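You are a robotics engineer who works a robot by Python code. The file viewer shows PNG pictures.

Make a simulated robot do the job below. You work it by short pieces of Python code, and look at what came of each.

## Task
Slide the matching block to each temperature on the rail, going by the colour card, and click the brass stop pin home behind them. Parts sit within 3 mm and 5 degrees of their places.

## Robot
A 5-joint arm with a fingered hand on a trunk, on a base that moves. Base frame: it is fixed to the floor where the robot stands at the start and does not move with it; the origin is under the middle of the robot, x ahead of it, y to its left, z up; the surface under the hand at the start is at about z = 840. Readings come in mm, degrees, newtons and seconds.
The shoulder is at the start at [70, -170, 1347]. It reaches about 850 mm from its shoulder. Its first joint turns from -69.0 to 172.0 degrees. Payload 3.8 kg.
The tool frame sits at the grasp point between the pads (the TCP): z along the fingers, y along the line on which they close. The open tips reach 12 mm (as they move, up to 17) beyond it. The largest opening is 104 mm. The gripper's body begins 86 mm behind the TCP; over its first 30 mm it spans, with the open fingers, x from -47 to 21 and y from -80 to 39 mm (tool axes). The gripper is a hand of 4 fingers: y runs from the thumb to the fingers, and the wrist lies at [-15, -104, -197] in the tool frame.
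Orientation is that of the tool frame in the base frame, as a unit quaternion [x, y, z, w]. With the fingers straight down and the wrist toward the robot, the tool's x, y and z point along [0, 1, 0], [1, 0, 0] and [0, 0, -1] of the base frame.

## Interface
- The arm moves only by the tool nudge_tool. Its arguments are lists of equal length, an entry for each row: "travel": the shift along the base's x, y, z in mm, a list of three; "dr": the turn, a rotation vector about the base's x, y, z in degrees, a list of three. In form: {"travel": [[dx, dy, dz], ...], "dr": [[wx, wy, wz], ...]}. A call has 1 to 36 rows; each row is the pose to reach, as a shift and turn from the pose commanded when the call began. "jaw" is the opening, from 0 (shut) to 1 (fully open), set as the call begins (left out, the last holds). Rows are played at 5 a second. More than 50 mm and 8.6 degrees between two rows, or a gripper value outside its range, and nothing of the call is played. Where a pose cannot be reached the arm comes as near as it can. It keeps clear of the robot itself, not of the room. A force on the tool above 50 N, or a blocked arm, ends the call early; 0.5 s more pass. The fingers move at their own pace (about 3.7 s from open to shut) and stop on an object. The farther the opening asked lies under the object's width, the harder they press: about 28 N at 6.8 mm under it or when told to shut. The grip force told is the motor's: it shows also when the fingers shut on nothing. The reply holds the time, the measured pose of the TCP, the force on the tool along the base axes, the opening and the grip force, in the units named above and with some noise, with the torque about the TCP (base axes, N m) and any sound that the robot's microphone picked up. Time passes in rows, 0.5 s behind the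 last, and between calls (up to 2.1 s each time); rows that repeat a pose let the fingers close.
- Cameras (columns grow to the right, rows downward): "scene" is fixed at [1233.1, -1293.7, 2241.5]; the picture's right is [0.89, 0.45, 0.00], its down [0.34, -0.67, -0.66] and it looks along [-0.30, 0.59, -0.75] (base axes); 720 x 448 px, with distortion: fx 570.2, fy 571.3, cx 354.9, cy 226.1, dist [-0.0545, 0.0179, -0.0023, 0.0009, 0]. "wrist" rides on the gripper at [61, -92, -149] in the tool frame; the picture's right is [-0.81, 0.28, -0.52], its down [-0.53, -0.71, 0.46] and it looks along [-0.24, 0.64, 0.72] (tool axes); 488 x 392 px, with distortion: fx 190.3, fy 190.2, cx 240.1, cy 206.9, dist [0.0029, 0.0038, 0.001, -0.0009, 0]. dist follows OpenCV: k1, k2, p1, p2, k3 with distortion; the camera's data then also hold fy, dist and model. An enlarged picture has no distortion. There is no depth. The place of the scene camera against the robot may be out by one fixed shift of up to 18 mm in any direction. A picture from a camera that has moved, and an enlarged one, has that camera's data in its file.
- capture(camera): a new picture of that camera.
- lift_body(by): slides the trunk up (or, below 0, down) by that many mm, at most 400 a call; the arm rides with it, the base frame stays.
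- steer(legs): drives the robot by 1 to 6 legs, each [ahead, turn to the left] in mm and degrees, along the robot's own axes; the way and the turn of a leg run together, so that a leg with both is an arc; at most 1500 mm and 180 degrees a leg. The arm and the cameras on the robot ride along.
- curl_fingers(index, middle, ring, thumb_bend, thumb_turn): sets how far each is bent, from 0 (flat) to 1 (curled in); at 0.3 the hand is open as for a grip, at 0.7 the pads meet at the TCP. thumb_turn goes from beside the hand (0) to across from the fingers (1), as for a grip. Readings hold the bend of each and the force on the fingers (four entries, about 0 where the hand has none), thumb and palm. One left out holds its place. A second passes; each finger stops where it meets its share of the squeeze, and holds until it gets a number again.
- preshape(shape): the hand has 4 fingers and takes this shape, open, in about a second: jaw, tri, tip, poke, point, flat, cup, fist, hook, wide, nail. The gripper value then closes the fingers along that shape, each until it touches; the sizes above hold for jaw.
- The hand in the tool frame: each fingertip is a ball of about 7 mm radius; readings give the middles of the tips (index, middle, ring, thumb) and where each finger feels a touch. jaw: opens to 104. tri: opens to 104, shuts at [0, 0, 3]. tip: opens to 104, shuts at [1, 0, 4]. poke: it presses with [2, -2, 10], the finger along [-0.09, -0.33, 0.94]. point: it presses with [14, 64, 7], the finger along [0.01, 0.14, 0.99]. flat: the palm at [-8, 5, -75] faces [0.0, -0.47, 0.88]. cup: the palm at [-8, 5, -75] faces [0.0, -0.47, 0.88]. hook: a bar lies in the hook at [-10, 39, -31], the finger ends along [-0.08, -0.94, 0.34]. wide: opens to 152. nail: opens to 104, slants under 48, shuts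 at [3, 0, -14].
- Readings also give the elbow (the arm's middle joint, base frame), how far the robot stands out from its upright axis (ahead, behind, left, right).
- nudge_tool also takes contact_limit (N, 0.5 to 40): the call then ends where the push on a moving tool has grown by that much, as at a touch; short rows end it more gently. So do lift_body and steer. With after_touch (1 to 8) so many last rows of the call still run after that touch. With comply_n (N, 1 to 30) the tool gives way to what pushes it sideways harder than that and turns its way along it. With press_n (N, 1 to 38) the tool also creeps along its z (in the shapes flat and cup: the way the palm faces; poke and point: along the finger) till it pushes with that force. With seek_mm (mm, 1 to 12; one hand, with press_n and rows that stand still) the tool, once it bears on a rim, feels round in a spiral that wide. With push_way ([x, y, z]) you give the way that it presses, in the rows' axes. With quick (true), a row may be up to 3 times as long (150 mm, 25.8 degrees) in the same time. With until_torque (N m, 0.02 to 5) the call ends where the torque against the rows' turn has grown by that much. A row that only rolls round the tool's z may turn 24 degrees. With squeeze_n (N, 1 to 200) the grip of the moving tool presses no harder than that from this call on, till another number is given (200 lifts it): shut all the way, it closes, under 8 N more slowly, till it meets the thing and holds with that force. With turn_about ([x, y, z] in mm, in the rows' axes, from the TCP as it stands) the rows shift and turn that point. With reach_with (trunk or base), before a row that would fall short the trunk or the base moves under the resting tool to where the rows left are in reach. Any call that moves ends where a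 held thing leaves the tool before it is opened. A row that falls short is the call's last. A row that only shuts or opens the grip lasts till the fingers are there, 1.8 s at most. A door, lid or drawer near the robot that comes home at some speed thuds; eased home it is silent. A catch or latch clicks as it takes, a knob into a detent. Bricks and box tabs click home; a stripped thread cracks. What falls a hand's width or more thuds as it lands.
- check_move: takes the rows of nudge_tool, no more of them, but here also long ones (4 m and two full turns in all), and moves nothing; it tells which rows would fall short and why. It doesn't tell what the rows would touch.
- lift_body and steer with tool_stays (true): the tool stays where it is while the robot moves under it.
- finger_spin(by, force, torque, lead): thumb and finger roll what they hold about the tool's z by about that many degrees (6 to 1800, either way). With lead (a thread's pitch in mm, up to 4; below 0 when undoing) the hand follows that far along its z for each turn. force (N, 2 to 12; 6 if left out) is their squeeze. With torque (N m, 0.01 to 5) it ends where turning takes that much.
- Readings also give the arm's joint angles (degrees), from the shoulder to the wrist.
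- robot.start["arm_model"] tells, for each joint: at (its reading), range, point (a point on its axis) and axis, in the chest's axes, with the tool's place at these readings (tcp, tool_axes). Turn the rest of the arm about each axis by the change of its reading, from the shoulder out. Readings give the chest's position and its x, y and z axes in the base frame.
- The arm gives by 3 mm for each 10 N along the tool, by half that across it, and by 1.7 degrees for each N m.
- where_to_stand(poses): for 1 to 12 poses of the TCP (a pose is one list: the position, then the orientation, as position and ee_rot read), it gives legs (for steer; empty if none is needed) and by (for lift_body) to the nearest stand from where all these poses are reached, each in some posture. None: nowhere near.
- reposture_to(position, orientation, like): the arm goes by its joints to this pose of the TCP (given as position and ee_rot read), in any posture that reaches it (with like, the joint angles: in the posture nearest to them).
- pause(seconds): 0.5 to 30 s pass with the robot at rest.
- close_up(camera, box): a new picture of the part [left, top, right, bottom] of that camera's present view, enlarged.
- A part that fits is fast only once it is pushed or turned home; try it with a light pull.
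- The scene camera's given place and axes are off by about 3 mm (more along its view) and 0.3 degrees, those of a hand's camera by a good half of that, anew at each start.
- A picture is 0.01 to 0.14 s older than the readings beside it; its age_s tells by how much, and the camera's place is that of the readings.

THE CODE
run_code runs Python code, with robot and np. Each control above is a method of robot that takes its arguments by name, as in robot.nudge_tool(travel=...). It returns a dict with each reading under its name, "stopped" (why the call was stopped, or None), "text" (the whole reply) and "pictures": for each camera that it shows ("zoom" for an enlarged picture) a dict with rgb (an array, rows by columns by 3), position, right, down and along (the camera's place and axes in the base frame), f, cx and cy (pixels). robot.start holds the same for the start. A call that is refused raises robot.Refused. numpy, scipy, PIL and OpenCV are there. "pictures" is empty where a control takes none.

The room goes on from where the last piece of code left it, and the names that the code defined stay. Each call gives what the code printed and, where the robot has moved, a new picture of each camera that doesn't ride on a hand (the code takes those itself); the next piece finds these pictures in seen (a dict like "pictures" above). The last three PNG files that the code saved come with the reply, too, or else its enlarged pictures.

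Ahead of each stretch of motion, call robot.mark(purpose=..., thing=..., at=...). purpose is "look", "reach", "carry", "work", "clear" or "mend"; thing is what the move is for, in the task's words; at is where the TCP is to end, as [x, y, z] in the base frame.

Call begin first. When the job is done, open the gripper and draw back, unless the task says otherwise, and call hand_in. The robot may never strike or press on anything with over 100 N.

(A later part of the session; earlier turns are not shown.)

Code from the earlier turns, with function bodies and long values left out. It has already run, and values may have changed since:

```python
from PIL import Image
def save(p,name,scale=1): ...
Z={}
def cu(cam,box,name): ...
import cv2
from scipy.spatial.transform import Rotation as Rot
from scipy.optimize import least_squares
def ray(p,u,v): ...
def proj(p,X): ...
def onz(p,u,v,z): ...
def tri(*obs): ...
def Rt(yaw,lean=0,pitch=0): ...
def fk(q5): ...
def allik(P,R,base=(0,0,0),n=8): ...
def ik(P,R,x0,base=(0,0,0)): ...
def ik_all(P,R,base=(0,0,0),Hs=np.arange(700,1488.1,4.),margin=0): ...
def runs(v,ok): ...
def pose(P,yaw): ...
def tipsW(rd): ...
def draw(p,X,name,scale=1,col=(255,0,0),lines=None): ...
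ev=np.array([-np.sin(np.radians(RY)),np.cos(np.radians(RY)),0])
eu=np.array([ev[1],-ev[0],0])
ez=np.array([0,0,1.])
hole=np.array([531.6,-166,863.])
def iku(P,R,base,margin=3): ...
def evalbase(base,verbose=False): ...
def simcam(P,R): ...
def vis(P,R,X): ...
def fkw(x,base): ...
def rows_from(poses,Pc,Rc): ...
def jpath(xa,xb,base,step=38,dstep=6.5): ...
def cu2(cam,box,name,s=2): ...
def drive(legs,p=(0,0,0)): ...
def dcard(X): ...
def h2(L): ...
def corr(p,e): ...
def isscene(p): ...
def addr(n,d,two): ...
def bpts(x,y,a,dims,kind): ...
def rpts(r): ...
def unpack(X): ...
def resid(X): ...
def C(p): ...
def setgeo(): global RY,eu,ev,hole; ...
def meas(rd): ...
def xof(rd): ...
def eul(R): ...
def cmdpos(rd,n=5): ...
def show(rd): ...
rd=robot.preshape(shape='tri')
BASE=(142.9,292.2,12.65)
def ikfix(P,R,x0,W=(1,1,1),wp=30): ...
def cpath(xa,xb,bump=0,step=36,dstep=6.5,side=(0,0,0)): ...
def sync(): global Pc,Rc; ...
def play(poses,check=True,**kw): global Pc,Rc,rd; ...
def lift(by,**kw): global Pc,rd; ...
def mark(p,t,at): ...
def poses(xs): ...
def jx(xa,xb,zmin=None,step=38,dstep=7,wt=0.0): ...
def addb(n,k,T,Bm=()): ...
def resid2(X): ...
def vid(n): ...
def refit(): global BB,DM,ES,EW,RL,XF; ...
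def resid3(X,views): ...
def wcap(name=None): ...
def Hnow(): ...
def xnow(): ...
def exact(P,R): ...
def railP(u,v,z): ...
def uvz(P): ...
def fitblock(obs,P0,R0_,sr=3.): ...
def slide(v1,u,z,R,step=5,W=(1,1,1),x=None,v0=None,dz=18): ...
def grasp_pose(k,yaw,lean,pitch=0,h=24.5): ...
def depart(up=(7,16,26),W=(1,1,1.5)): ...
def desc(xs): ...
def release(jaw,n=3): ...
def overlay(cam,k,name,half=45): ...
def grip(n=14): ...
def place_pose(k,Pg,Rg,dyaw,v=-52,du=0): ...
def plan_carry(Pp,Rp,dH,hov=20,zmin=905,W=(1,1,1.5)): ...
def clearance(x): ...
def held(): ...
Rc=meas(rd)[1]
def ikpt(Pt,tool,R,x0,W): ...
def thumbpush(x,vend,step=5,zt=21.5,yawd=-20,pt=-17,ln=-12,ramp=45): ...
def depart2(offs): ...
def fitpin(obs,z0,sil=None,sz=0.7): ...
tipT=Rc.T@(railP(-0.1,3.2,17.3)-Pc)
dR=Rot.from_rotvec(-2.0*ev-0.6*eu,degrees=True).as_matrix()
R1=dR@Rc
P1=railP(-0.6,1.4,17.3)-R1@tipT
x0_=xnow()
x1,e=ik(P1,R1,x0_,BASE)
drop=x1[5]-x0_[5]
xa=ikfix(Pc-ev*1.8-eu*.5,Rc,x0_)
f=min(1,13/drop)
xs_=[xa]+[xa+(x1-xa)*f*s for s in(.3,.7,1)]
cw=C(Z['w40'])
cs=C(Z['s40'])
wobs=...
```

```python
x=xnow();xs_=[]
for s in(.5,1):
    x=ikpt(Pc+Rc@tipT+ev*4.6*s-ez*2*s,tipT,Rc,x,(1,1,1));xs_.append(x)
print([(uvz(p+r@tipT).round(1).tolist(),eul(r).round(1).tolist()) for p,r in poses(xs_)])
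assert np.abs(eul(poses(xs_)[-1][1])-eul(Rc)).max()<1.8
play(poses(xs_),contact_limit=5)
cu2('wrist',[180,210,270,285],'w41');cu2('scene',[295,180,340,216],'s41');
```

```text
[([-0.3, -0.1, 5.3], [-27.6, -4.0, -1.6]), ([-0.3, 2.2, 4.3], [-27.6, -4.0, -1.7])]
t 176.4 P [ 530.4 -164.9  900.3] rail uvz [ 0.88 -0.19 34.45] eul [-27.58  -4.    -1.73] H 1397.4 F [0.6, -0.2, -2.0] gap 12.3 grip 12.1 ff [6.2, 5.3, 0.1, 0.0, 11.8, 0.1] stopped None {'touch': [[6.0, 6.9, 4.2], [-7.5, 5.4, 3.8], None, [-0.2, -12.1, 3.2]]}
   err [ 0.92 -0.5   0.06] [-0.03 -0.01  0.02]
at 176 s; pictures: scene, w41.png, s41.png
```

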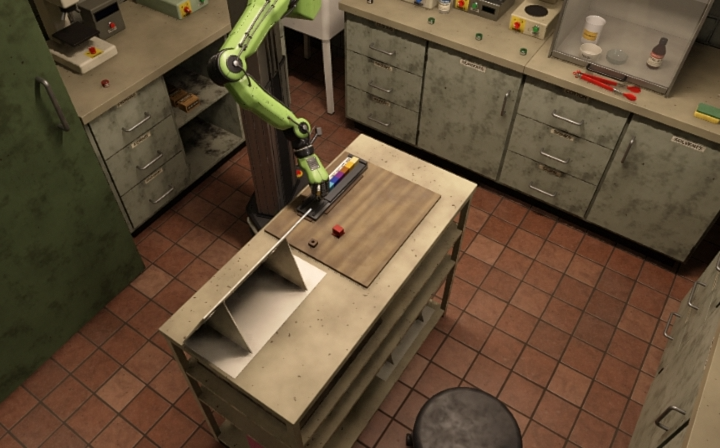

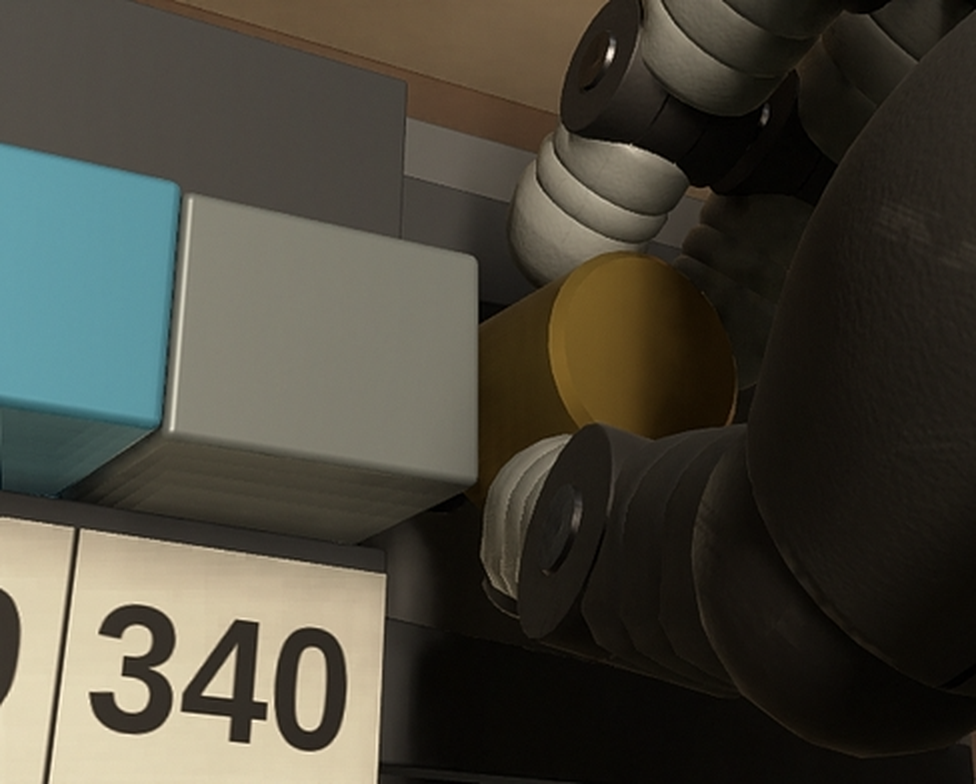

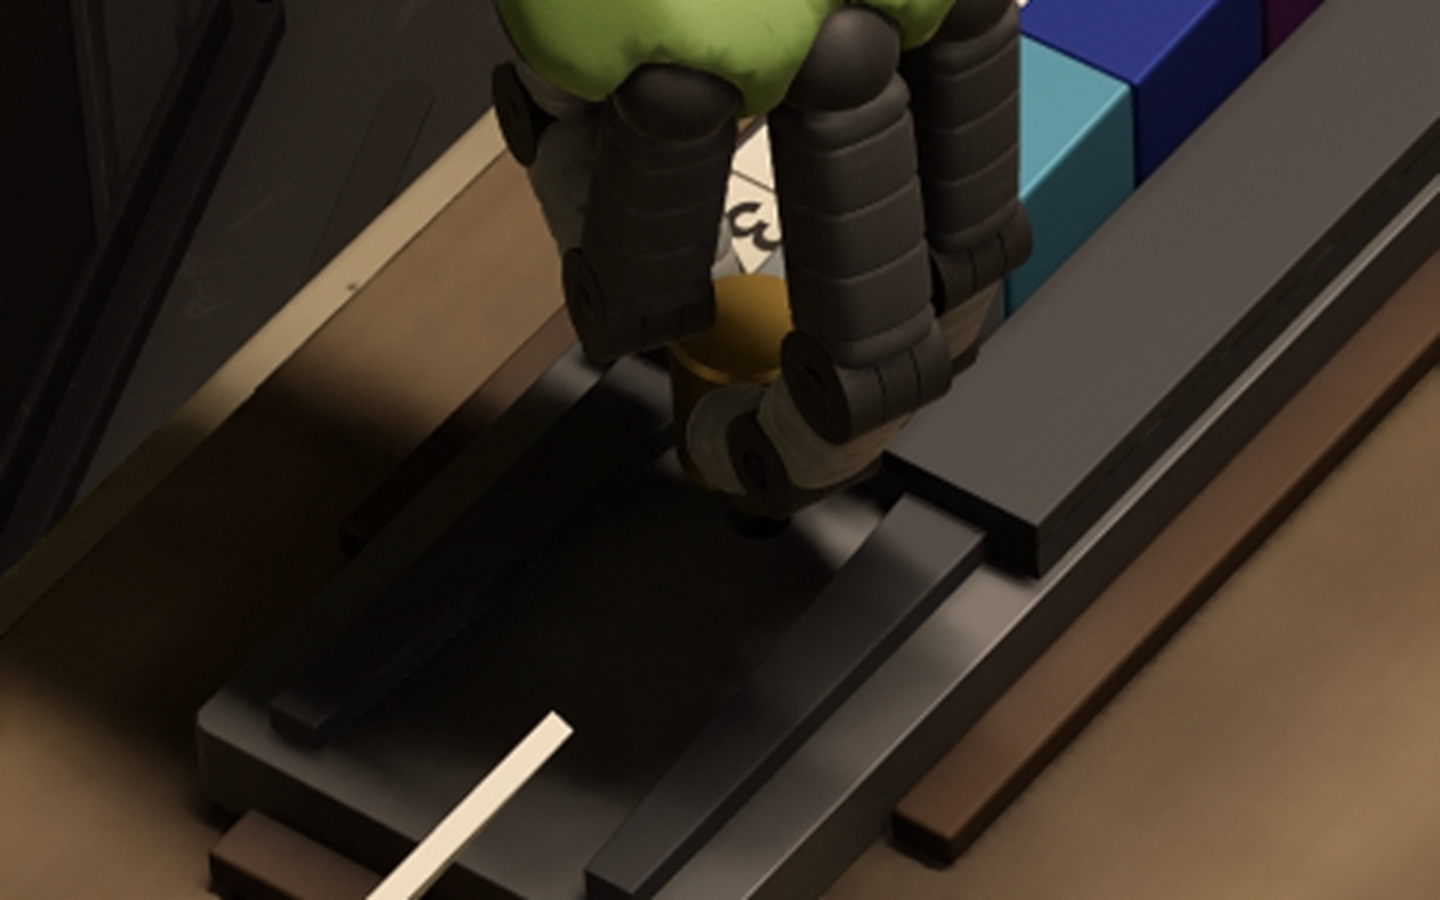

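```python
cw=C(Z['w41'])
L=uvz([onz(cw,*uv,hole[2]+10.4) for uv in h2([(407,82),(386,549)])]);hw=np.array([(L[0,0]-37.5+L[1,0]+12.2)/2,L[:,1].mean()-11.05]);print('hole by wrist',hw)
wobs=[('w41',21,10,[(623,252),(548,330),(737,385),(686,280),(571,409)])]
a=fitpin(wobs,15.8);b=fitpin(wobs+[('s41',22,9.2,[(750,274),(750,379)])],15.5,[('s41',(670,360)),('s41',(673,430))])
off=(a[:2]+21*np.radians(a[3:]))-32*np.radians([0.8,0])-hw;print('tip-hole',off,b[:2]-[-.2,1.5])
assert np.abs(off).max()<1.2
mark('work','brass stop pin',Pc-ez*15)
lift(-10,contact_limit=5)
cu2('wrist',[180,210,270,285],'w42');cu2('scene',[295,180,340,216],'s42');
```

```text
hole by wrist [0.81 1.86]
head bottom uvz [ 0.76  0.45 16.  ] tilt [1.58 3.12] tip uv [ 0.45 -0.15] res 1.0
head bottom uvz [ 0.25 -0.39 15.33] tilt [3.81 3.75] tip uv [-0.48 -1.11] res 3.3
tip-hole [ 0.08 -0.26] [ 0.45 -1.89]
t 177.5 P [ 531.1 -164.5  892.5] rail uvz [ 1.53  0.3  26.65] eul [-27.64  -4.    -1.73] H 1386.8 F [-0.9, -0.2, 1.1] gap 12.3 grip 11.6 ff [5.9, 5.4, 0.1, 0.0, 13.1, 0.0] stopped None {'touch': [[5.9, 7.4, 4.1], [-6.1, 6.3, 3.0], None, [-0.6, -10.9, 3.2]]}
   err [ 1.62 -0.1   2.26]
at 178 s; pictures: scene, w42.png, s42.png
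```

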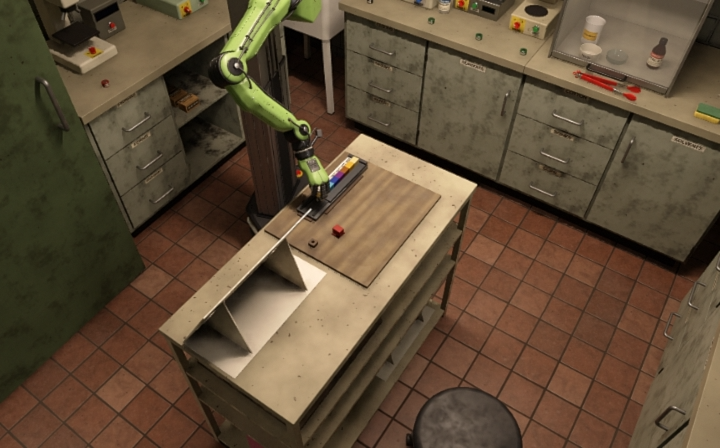

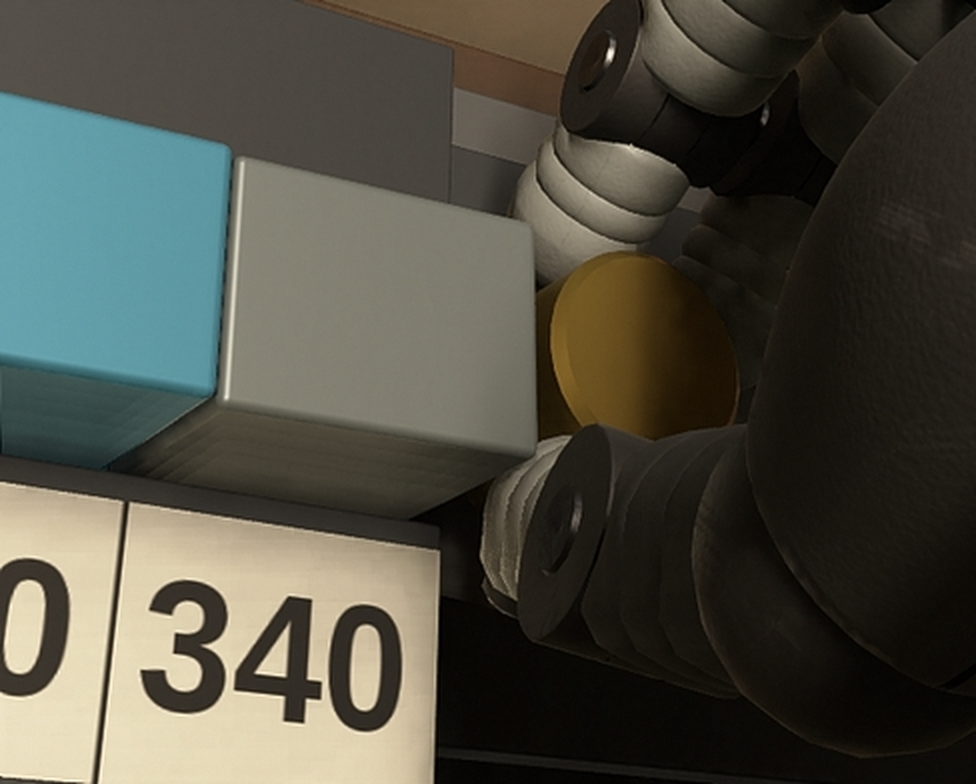

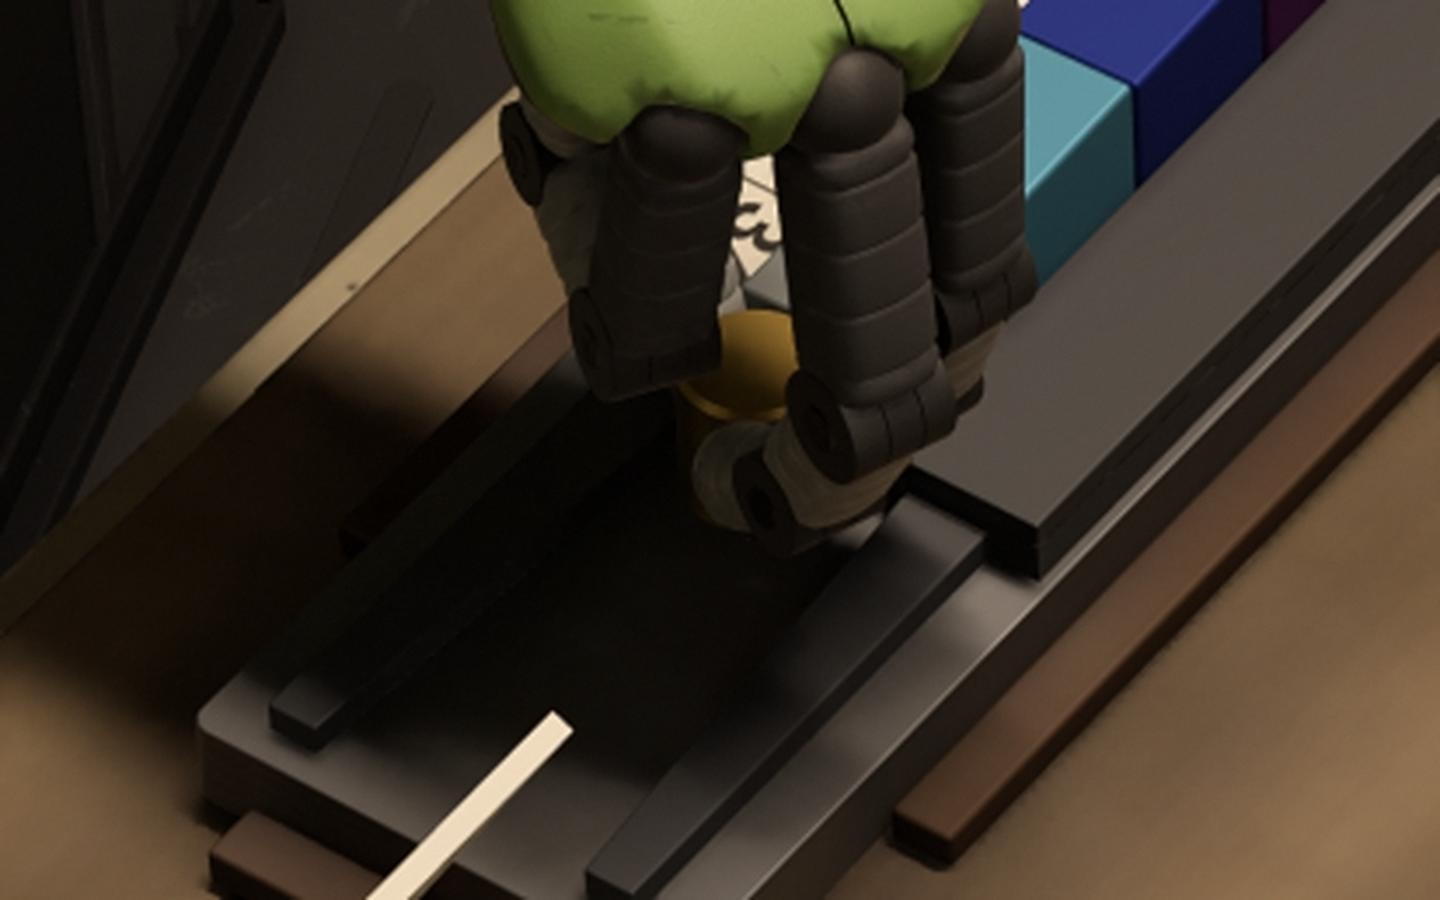

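```python
cw=C(Z['w42'])
L=uvz([onz(cw,*uv,hole[2]+10.4) for uv in h2([(454,49),(440,524)])]);hw=np.array([(L[0,0]-37.5+L[1,0]+12.2)/2,L[:,1].mean()-11.05]);print('hole by wrist',hw,L)
wobs=[('w42',21,10,[(626,252),(551,330),(739,385),(688,280),(574,409)])]
a=fitpin(wobs,8);b=fitpin(wobs+[('s42',22,9.2,[(756,310),(756,416)])],8,[('s42',(676,400)),('s42',(679,460))],sz=2)
print('tops',a[:2]+21*np.radians(a[3:]),b[:2]+21*np.radians(b[3:]),'cam move',uvz(cw['position'])-uvz(C(Z['w41'])['position']))
def br(n,box,g=0.45,s=4):
    l,t,r,bt=[v//2 for v in box];im=(255*(Z[n]['rgb'][t:bt,l:r]/255.*2).clip(0,1)**g).astype(np.uint8);return cv2.resize(im,None,fx=s,fy=s,interpolation=cv2.INTER_CUBIC)
Image.fromarray(np.hstack([br(n,(620,300,880,600),s=3) for n in('s39','s40','s41','s42')])).save('br.png')
Image.fromarray(br('w40',(330,280,560,560),s=6)).save('br2.png')
cu2('scene',[300,232,328,256],'s43');
```

```text
hole by wrist [0.61 1.92] [[ 38.04  13.02  10.4 ]
 [-11.53  12.91  10.4 ]]
head bottom uvz [-0.05  1.67  8.17] tilt [1.69 2.72] tip uv [-0.37  1.15] res 0.9
head bottom uvz [-0.25  0.84  7.29] tilt [3.44 3.05] tip uv [-0.91  0.25] res 2.4
tops [0.57 2.67] [1.01 1.95] cam move [-0.48  1.35 -8.3 ]
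at 178 s; pictures: br.png, br2.png, s43.png
```

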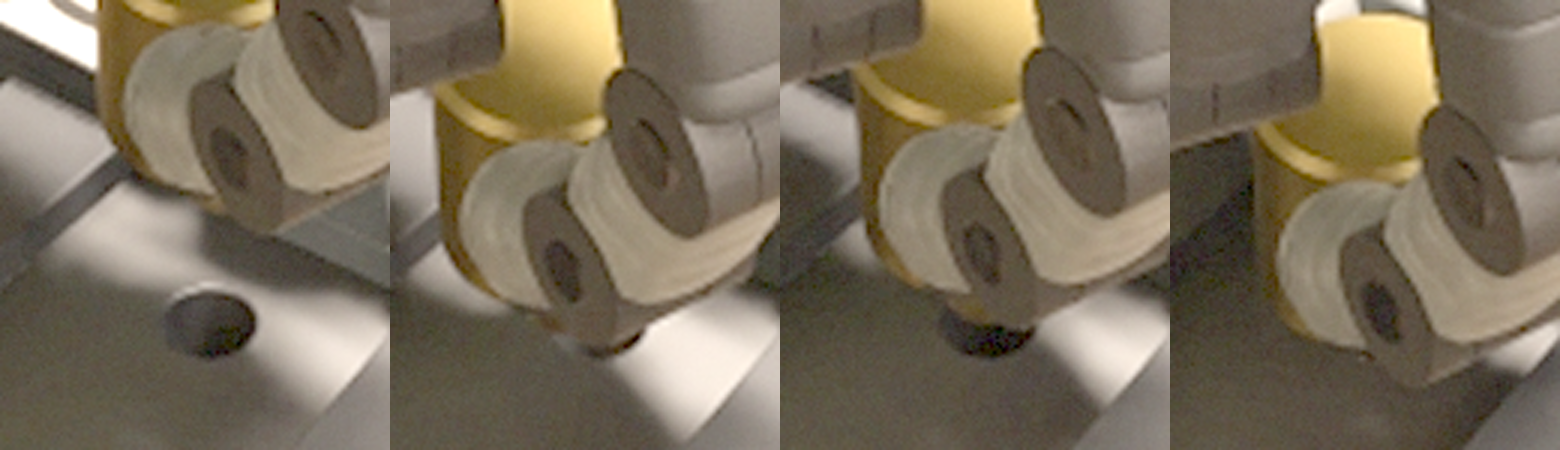

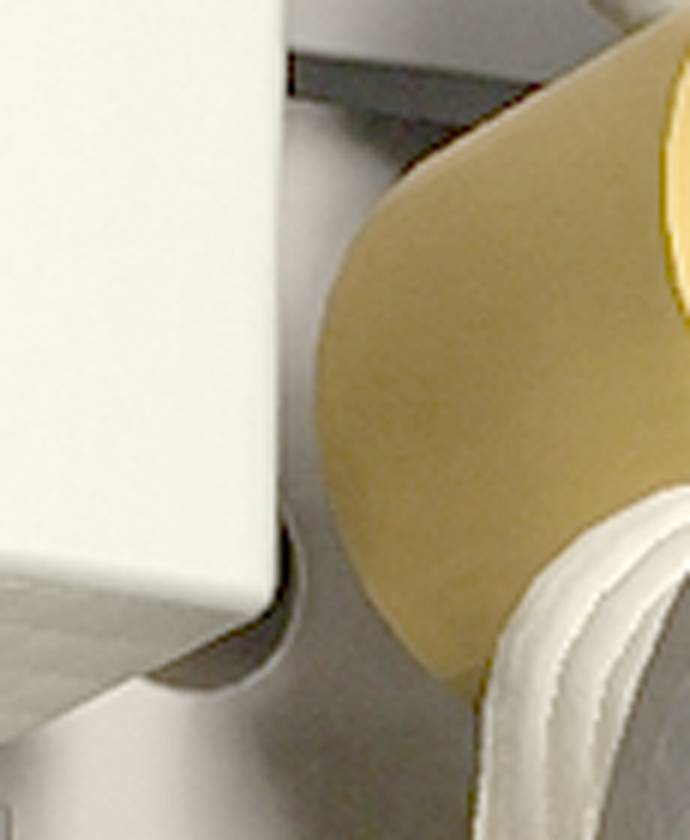

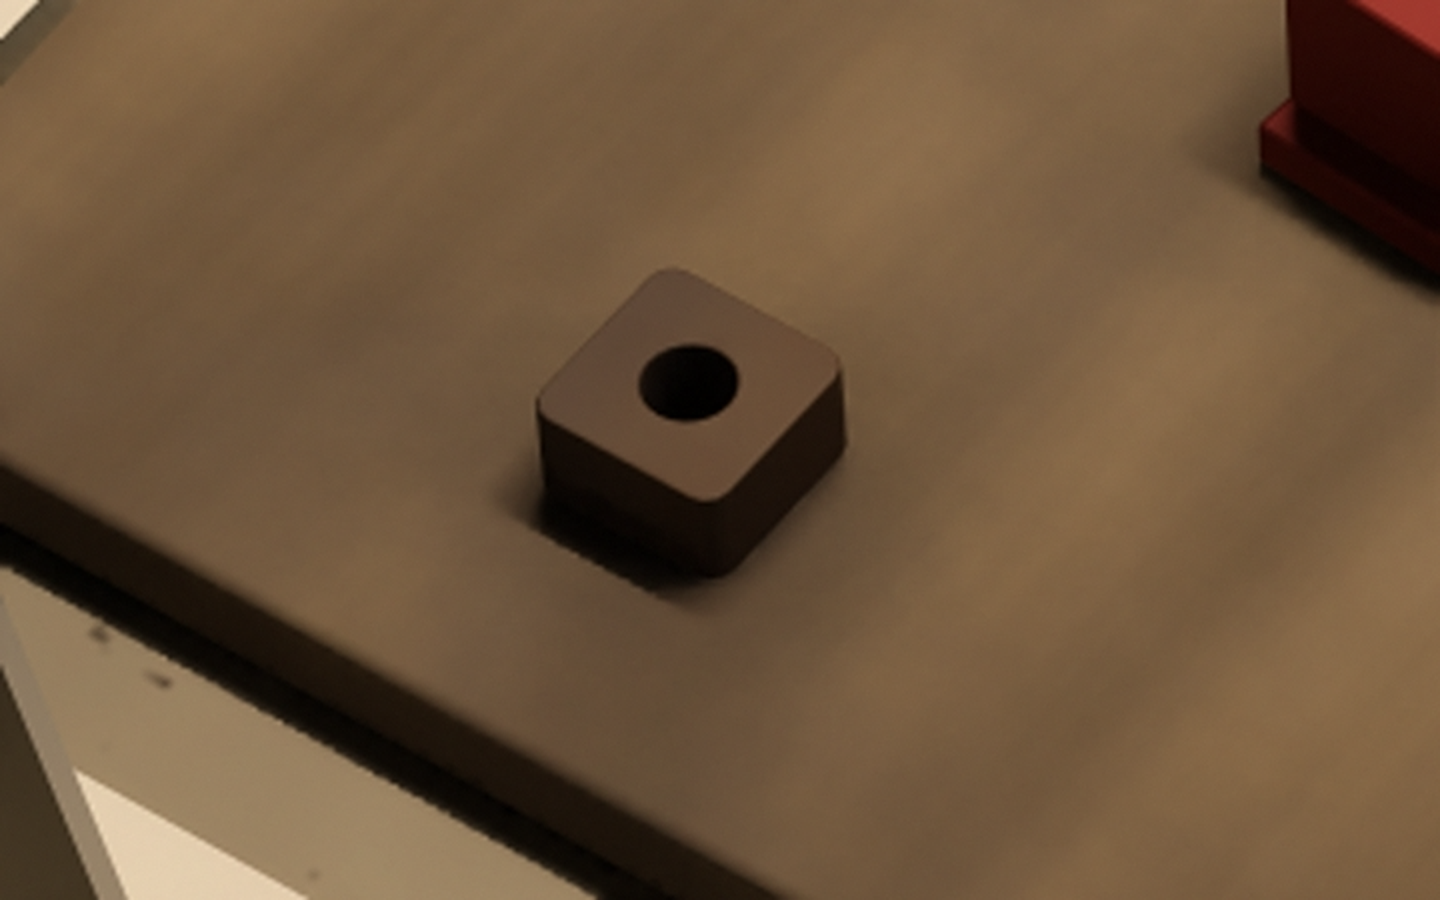

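```python
grip(24)
lift(-9.5,contact_limit=22);print(rd['text']);print(uvz(Pc))
cu2('wrist',[180,210,270,285],'w44');cu2('scene',[295,180,340,216],'s44');print('cam move',uvz(Z['w44']['position'])-uvz(Z['w42']['position']))
```

```text
t 178.2 P [ 530.2 -164.6  892.6] rail uvz [ 0.65  0.08 26.75] eul [-27.64  -4.    -1.73] H 1386.9 F [-0.6, 1.7, 1.5] gap 9.2 grip 24.4 ff [10.0, 10.2, 0.1, 0.1, 22.5, 0.1] stopped None {'mean force': [-1.02, 0.34, 2.1], 'touch': [[7.6, 5.2, 4.2], [-5.9, 7.1, 2.7], None, [-0.8, -11.6, 2.6]]}
   err [ 0.72 -0.2   2.36] [-0.03 -0.01 -0.04]
[[10.1, 8.5, 4.5], [-7.3, 12.1, 4.2], [-24.0, -4.5, -66.4], [-1.0, -16.5, 3.2]]
t 179.6 P [ 530.  -162.4  884.9] rail uvz [ 0.16  2.24 19.05] eul [-27.48  -3.94  -1.63] H 1377.3 F [-3.2, 1.3, 7.8] gap 9.9 grip 23.8 ff [15.4, 9.3, 0.1, 0.1, 23.7, 0.1] stopped None {'touch': [[3.6, 6.1, 3.8], [-9.1, 5.7, 2.7], None, [-3.6, -12.5, 3.6]], 'heard': 'snap'}
   err [0.52 2.   4.16]
time: 179.6
position: [530.0, -162.4, 884.9]
ee_rot: [0.854, 0.519, -0.022, 0.03]
force: [-3.2, 1.3, 7.8]
torque: [0.07, -0.01, 0.06]
finger_gap: 9.9
gripper_force: 23.8
shape: tri
bend: [0.69, 0.69, 1.0, 0.62, 1.0]
finger forces: [15.4, 9.3, 0.1, 0.1, 23.7, 0.1]
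fingertips: [[8.1, 9.1, 3.3], [-11.2, 8.8, 2.7], [-24.0, -4.5, -66.4], [-2.6, -17.0, 2.4]]
touch: [[3.6, 6.1, 3.8], [-9.1, 5.7, 2.7], -, [-3.6, -12.5, 3.6]]
joint angles: [-51.8, 73.2, 0.0, 103.1, 0.0, -40.8, 102.9]
elbow: [262.6, -189.5, 1297.2]
trunk travel left (down, up): [-831.0, 109.0]
robot x, y, heading: [144.4, 294.8, 12.7]
stands out: [323.0, 272.0, 309.0, 579.0]
chest position: [141.5, 293.6, 1377.3]
chest axes: [[0.9756, 0.2194, 0.0008], [-0.2194, 0.9756, -0.001], [-0.001, 0.0008, 1.0]]
heard: snap
[-0.09  0.19 14.89]
cam move [-1.25  1.85 -7.9 ]
at 180 s; pictures: scene, w44.png, s44.png
```

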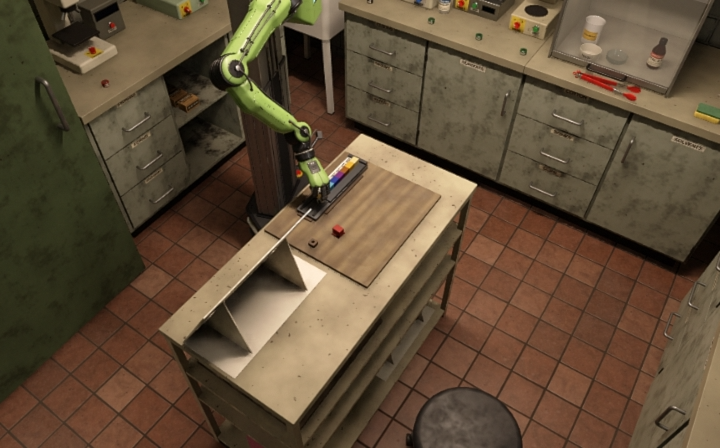

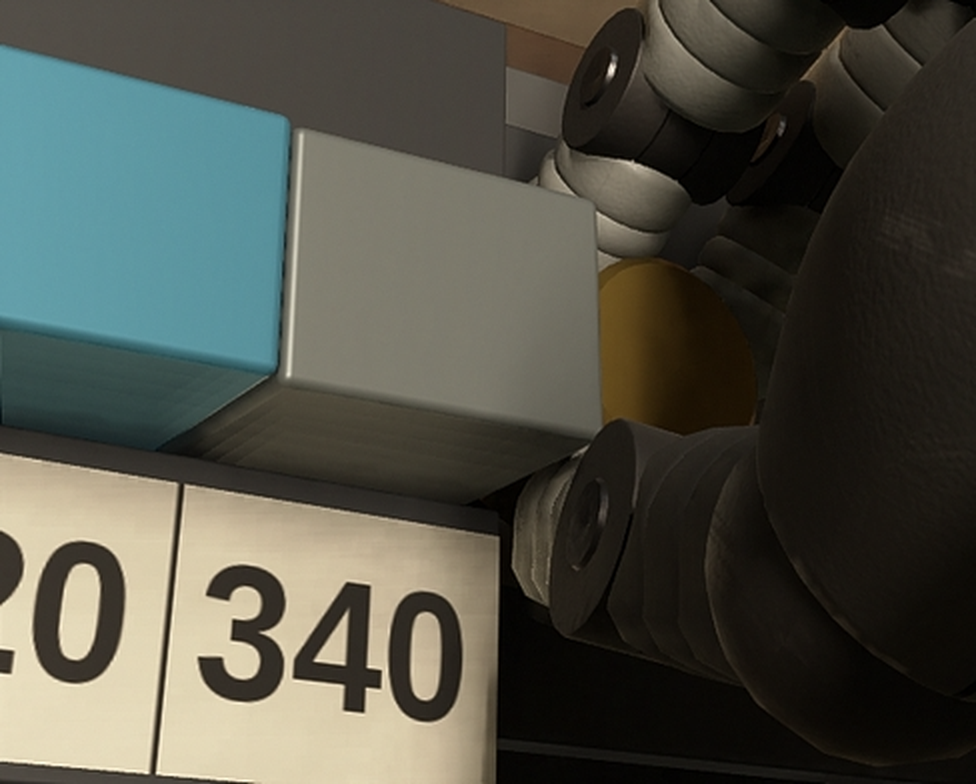

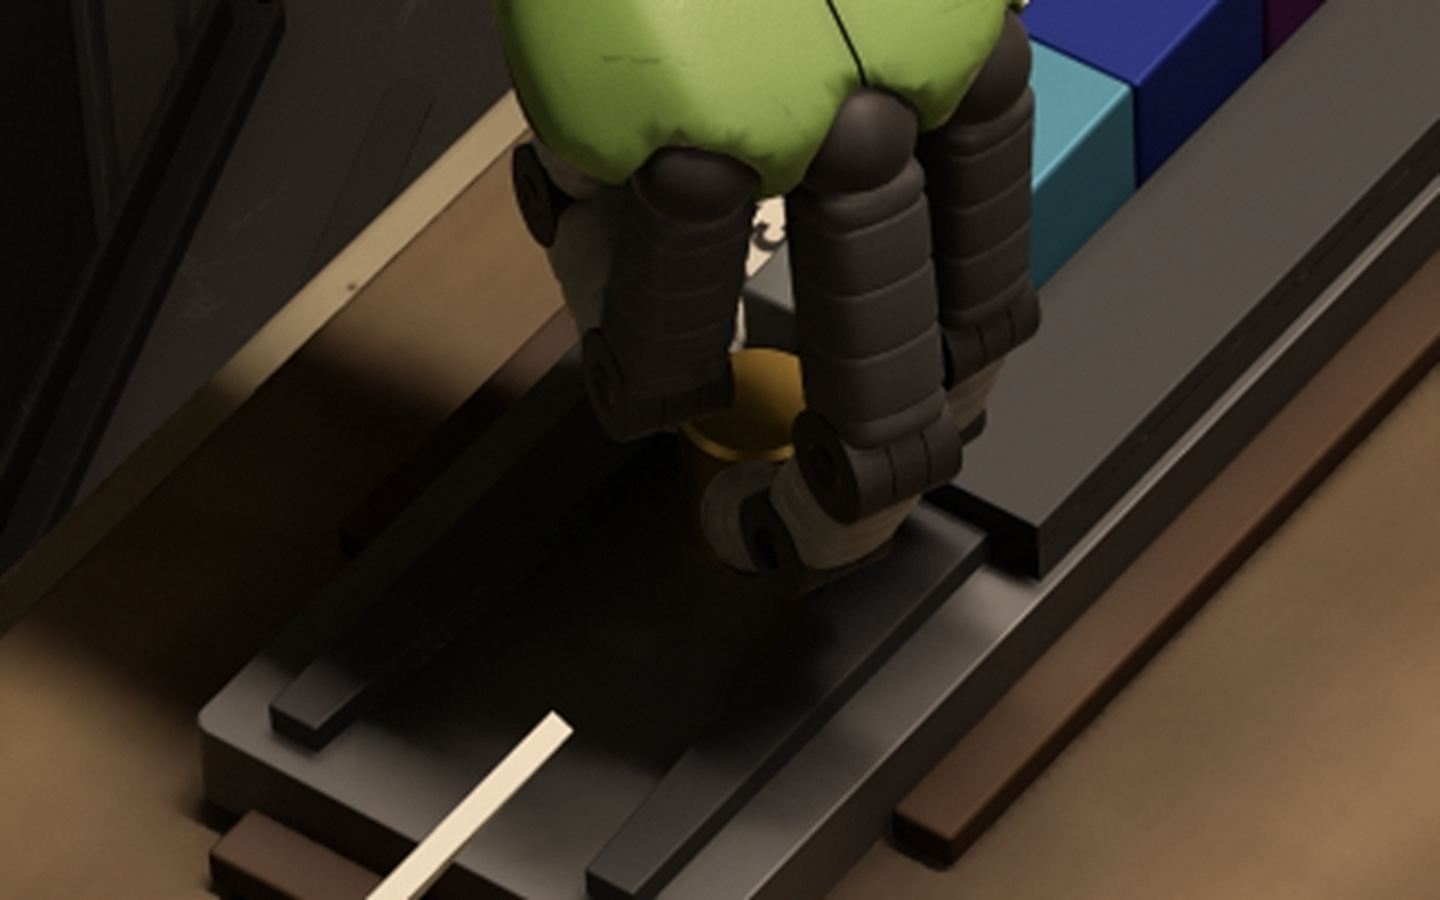

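```python
cs=C(Z['s44']);print([(z,uvz(onz(cs,*h2([(761,401.5)])[0],hole[2]+z))) for z in(21,22,23)])
mark('work','brass stop pin',Pc+ez*6.2)
lift(6.2);print(rd.get('heard'),uvz(Pc))
cu2('scene',[295,180,340,216],'s45');cu2('wrist',[180,210,270,285],'w45');print('cam move',uvz(Z['w45']['position'])-uvz(Z['w44']['position']))
```

```text
[(21, array([ 0.43,  2.6 , 21.  ])), (22, array([ 1.05,  1.84, 22.  ])), (23, array([ 1.66,  1.08, 23.  ]))]
t 180.4 P [ 528.2 -166.8  886.3] rail uvz [-1.05 -2.35 20.45] eul [-27.48  -4.04  -1.57] H 1385.2 F [-2.7, -1.4, -2.4] gap 9.2 grip 24.1 ff [19.2, 20.4, 0.0, 0.1, 25.0, 0.0] stopped None {'touch': [[4.9, 9.0, 5.7], [-7.7, 4.1, 5.2], None, [3.7, -12.2, 3.1]]}
   err [-1.28 -2.4  -0.64]
None [-0.09  0.19 21.09]
cam move [-1.45 -5.94  1.3 ]
at 180 s; pictures: scene, s45.png, w45.png
```

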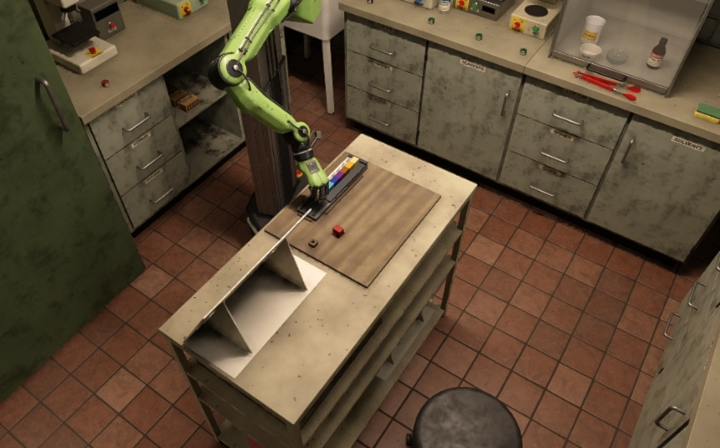

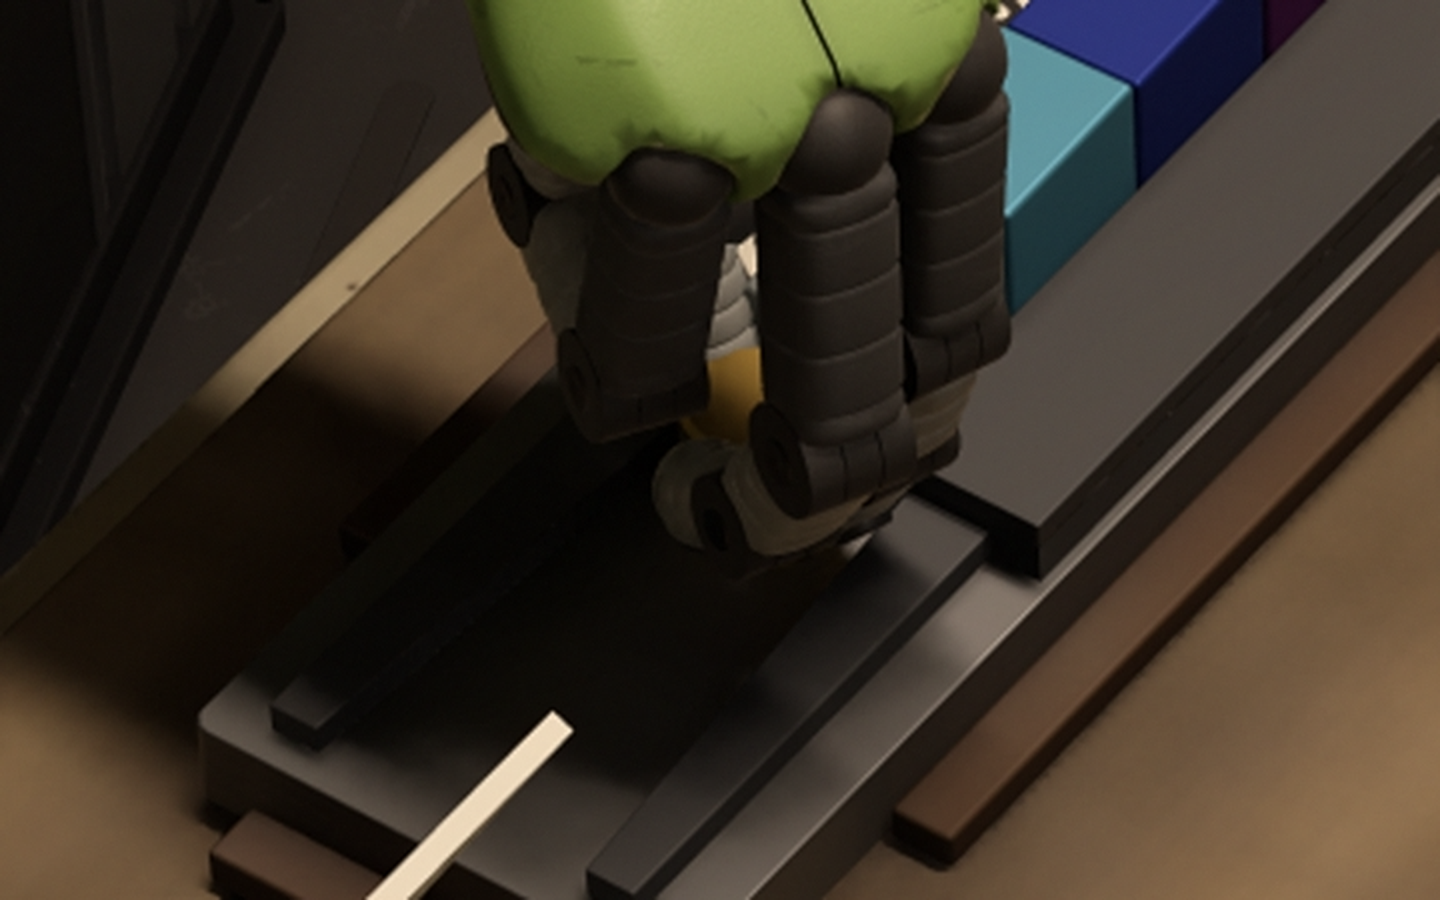

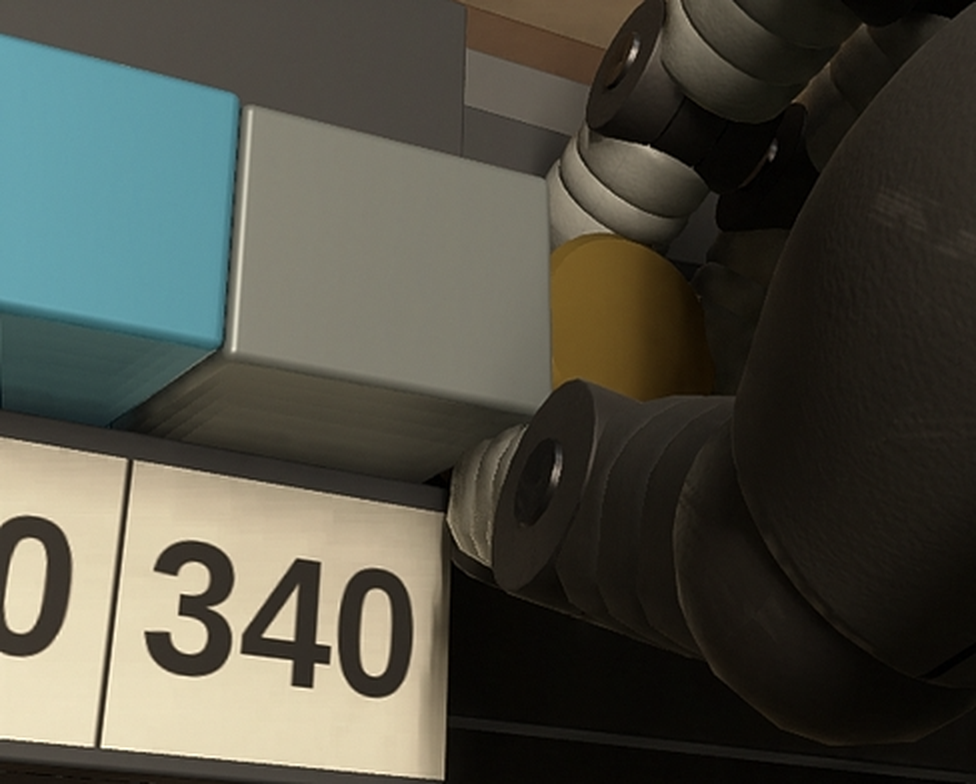

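```python
mark('clear','brass stop pin',Pc+ez*98)
release(0.30,1)
assert max(rd['finger forces'])<3
lift(98);print(rd.get('heard'))
wcap('w46f')
cu2('wrist',[10,150,260,350],'w46');cu2('scene',[290,150,375,222],'s46');
```

```text
t 181.9 P [ 531.  -164.1  887.5] rail uvz [ 1.37  0.68 21.65] eul [-27.38  -4.04  -1.57] H 1383.6 F [-0.1, -2.3, 1.2] gap 33.9 grip 0.1 ff [0.0, 0.1, 0.0, 0.1, 1.7, 0.1] stopped None {'mean force': [-1.32, -1.61, -0.68], 'touch': [None, None, None, [1.6, -31.7, 9.7]]}
   err [1.52 0.3  0.56] [0.01 0.16 0.2 ]
t 183.6 P [ 530.9 -165.3  985.4] rail uvz [  1.43  -0.52 119.55] eul [-27.48  -4.04  -1.57] H 1481.9 F [0.1, -0.3, -0.1] gap 30.7 grip 0.0 ff [0.0, 0.0, 0.0, 0.0, 0.1, 0.0] stopped None {}
   err [ 1.42 -0.9   0.46]
None
at 184 s; pictures: scene, w46f.png, w46.png, s46.png
```

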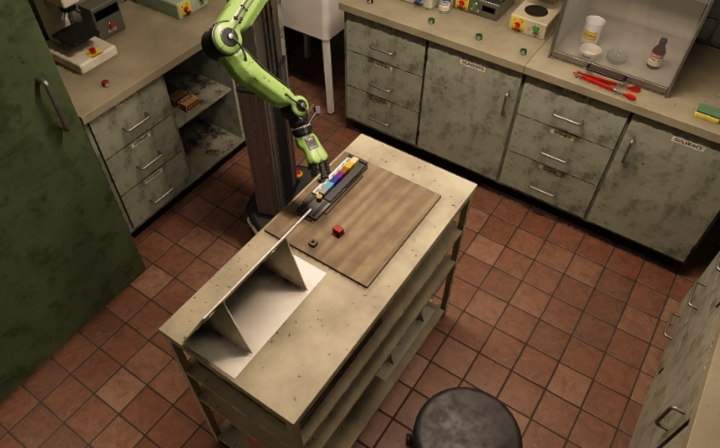

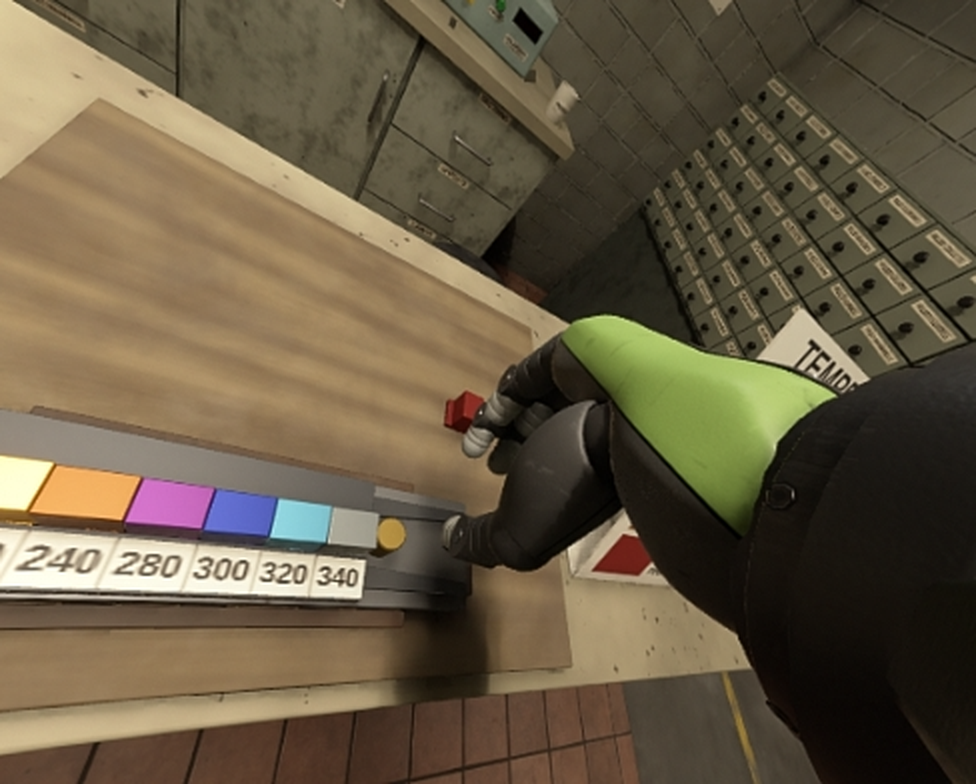

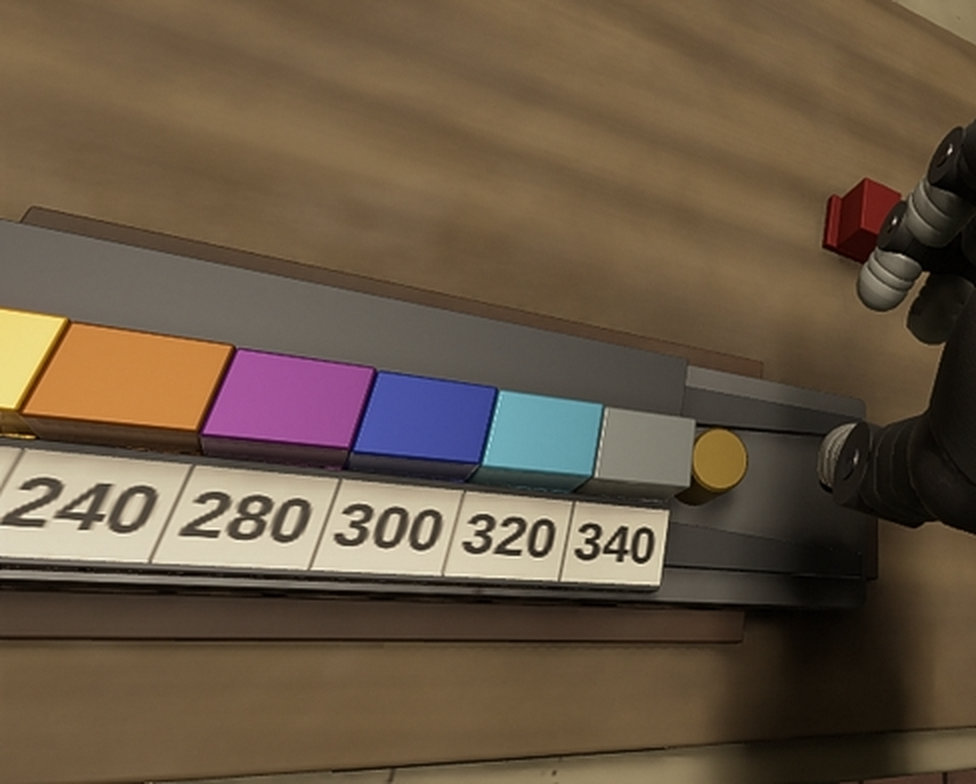

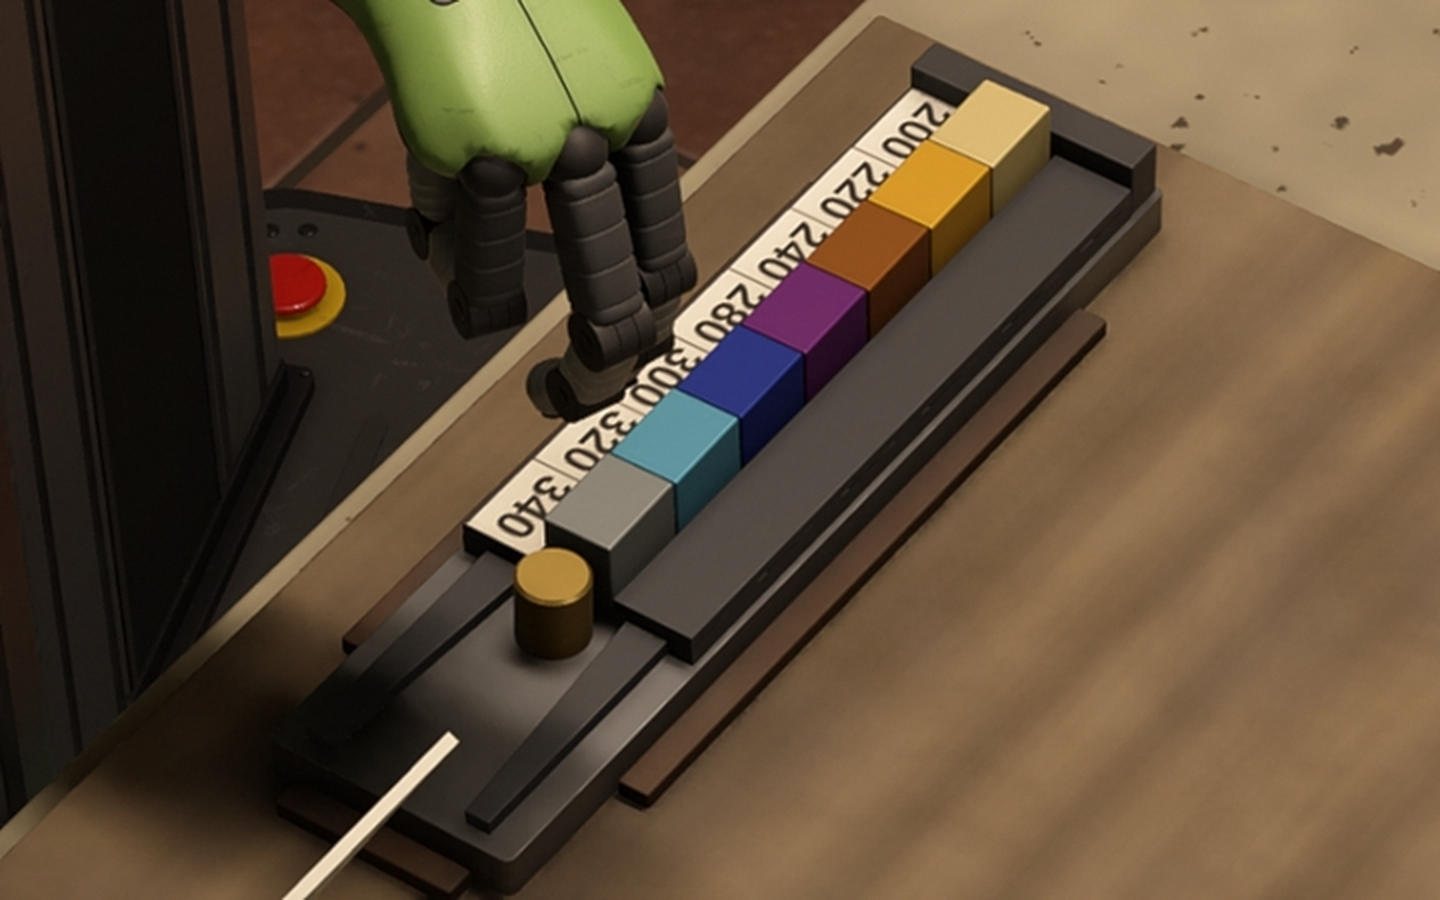

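```python
cs=C(Z['s46']);cw=C(Z['w46'])
def T2(a,b): X,e=tri((cs,*h2([a])[0]),(cw,*h2([b])[0]));return uvz(X),np.linalg.norm(e).round(1)
print('pin top',T2((553,574.5),(720,459)),'lip corner',T2((692,639),(688,358)),'grey rear',T2((609,549),(696,420)))
dv=np.r_[cs['position'][:2]-hole[:2],0];dv/=np.linalg.norm(dv)
print('head bottom rim seen y=659',[(z,((proj(cs,railP(0,1.5,z)+dv*10)[0]+.5)*2-.5).round(1)) for z in(0,1,2)])
print('block joints v',uvz([onz(cw,*uv,hole[2]+27.3) for uv in h2([(20,411),(200,432),(352,451),(481,466),(594,478),(691,489)])])[:,1])
print('label lines v',uvz([onz(cw,*uv,hole[2]+10.4) for uv in h2([(22,447),(194,465),(341,479),(465,491),(575,502),(668,510)])])[:,1])
print('straw front',uvz(onz(cs,*h2([(1050,107)])[0],hole[2]+27.3)),'stop',uvz(onz(cs,*h2([(1133,163)])[0],hole[2]+18.8)))
cu2('scene',[303,183,338,210],'s47');
```

```text
pin top (array([ 0.55,  1.99, 22.18]), np.float64(0.6)) lip corner (array([37.61, 12.91,  9.96]), np.float64(0.3)) grey rear (array([10.44, 13.78, 27.5 ]), np.float64(0.6))
head bottom rim seen y=659 [(0, array([554.8, 659.9])), (1, array([554.6, 657.3])), (2, array([554.4, 654.7]))]
block joints v [161.92 132.05 102.02  72.28  42.18  12.49]
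label lines v [162.83 132.65 102.38  72.64  42.25  13.04]
straw front [ 10.1  223.43  27.3 ] stop [ 37.   225.12  18.8 ]
at 184 s; pictures: s47.png
```

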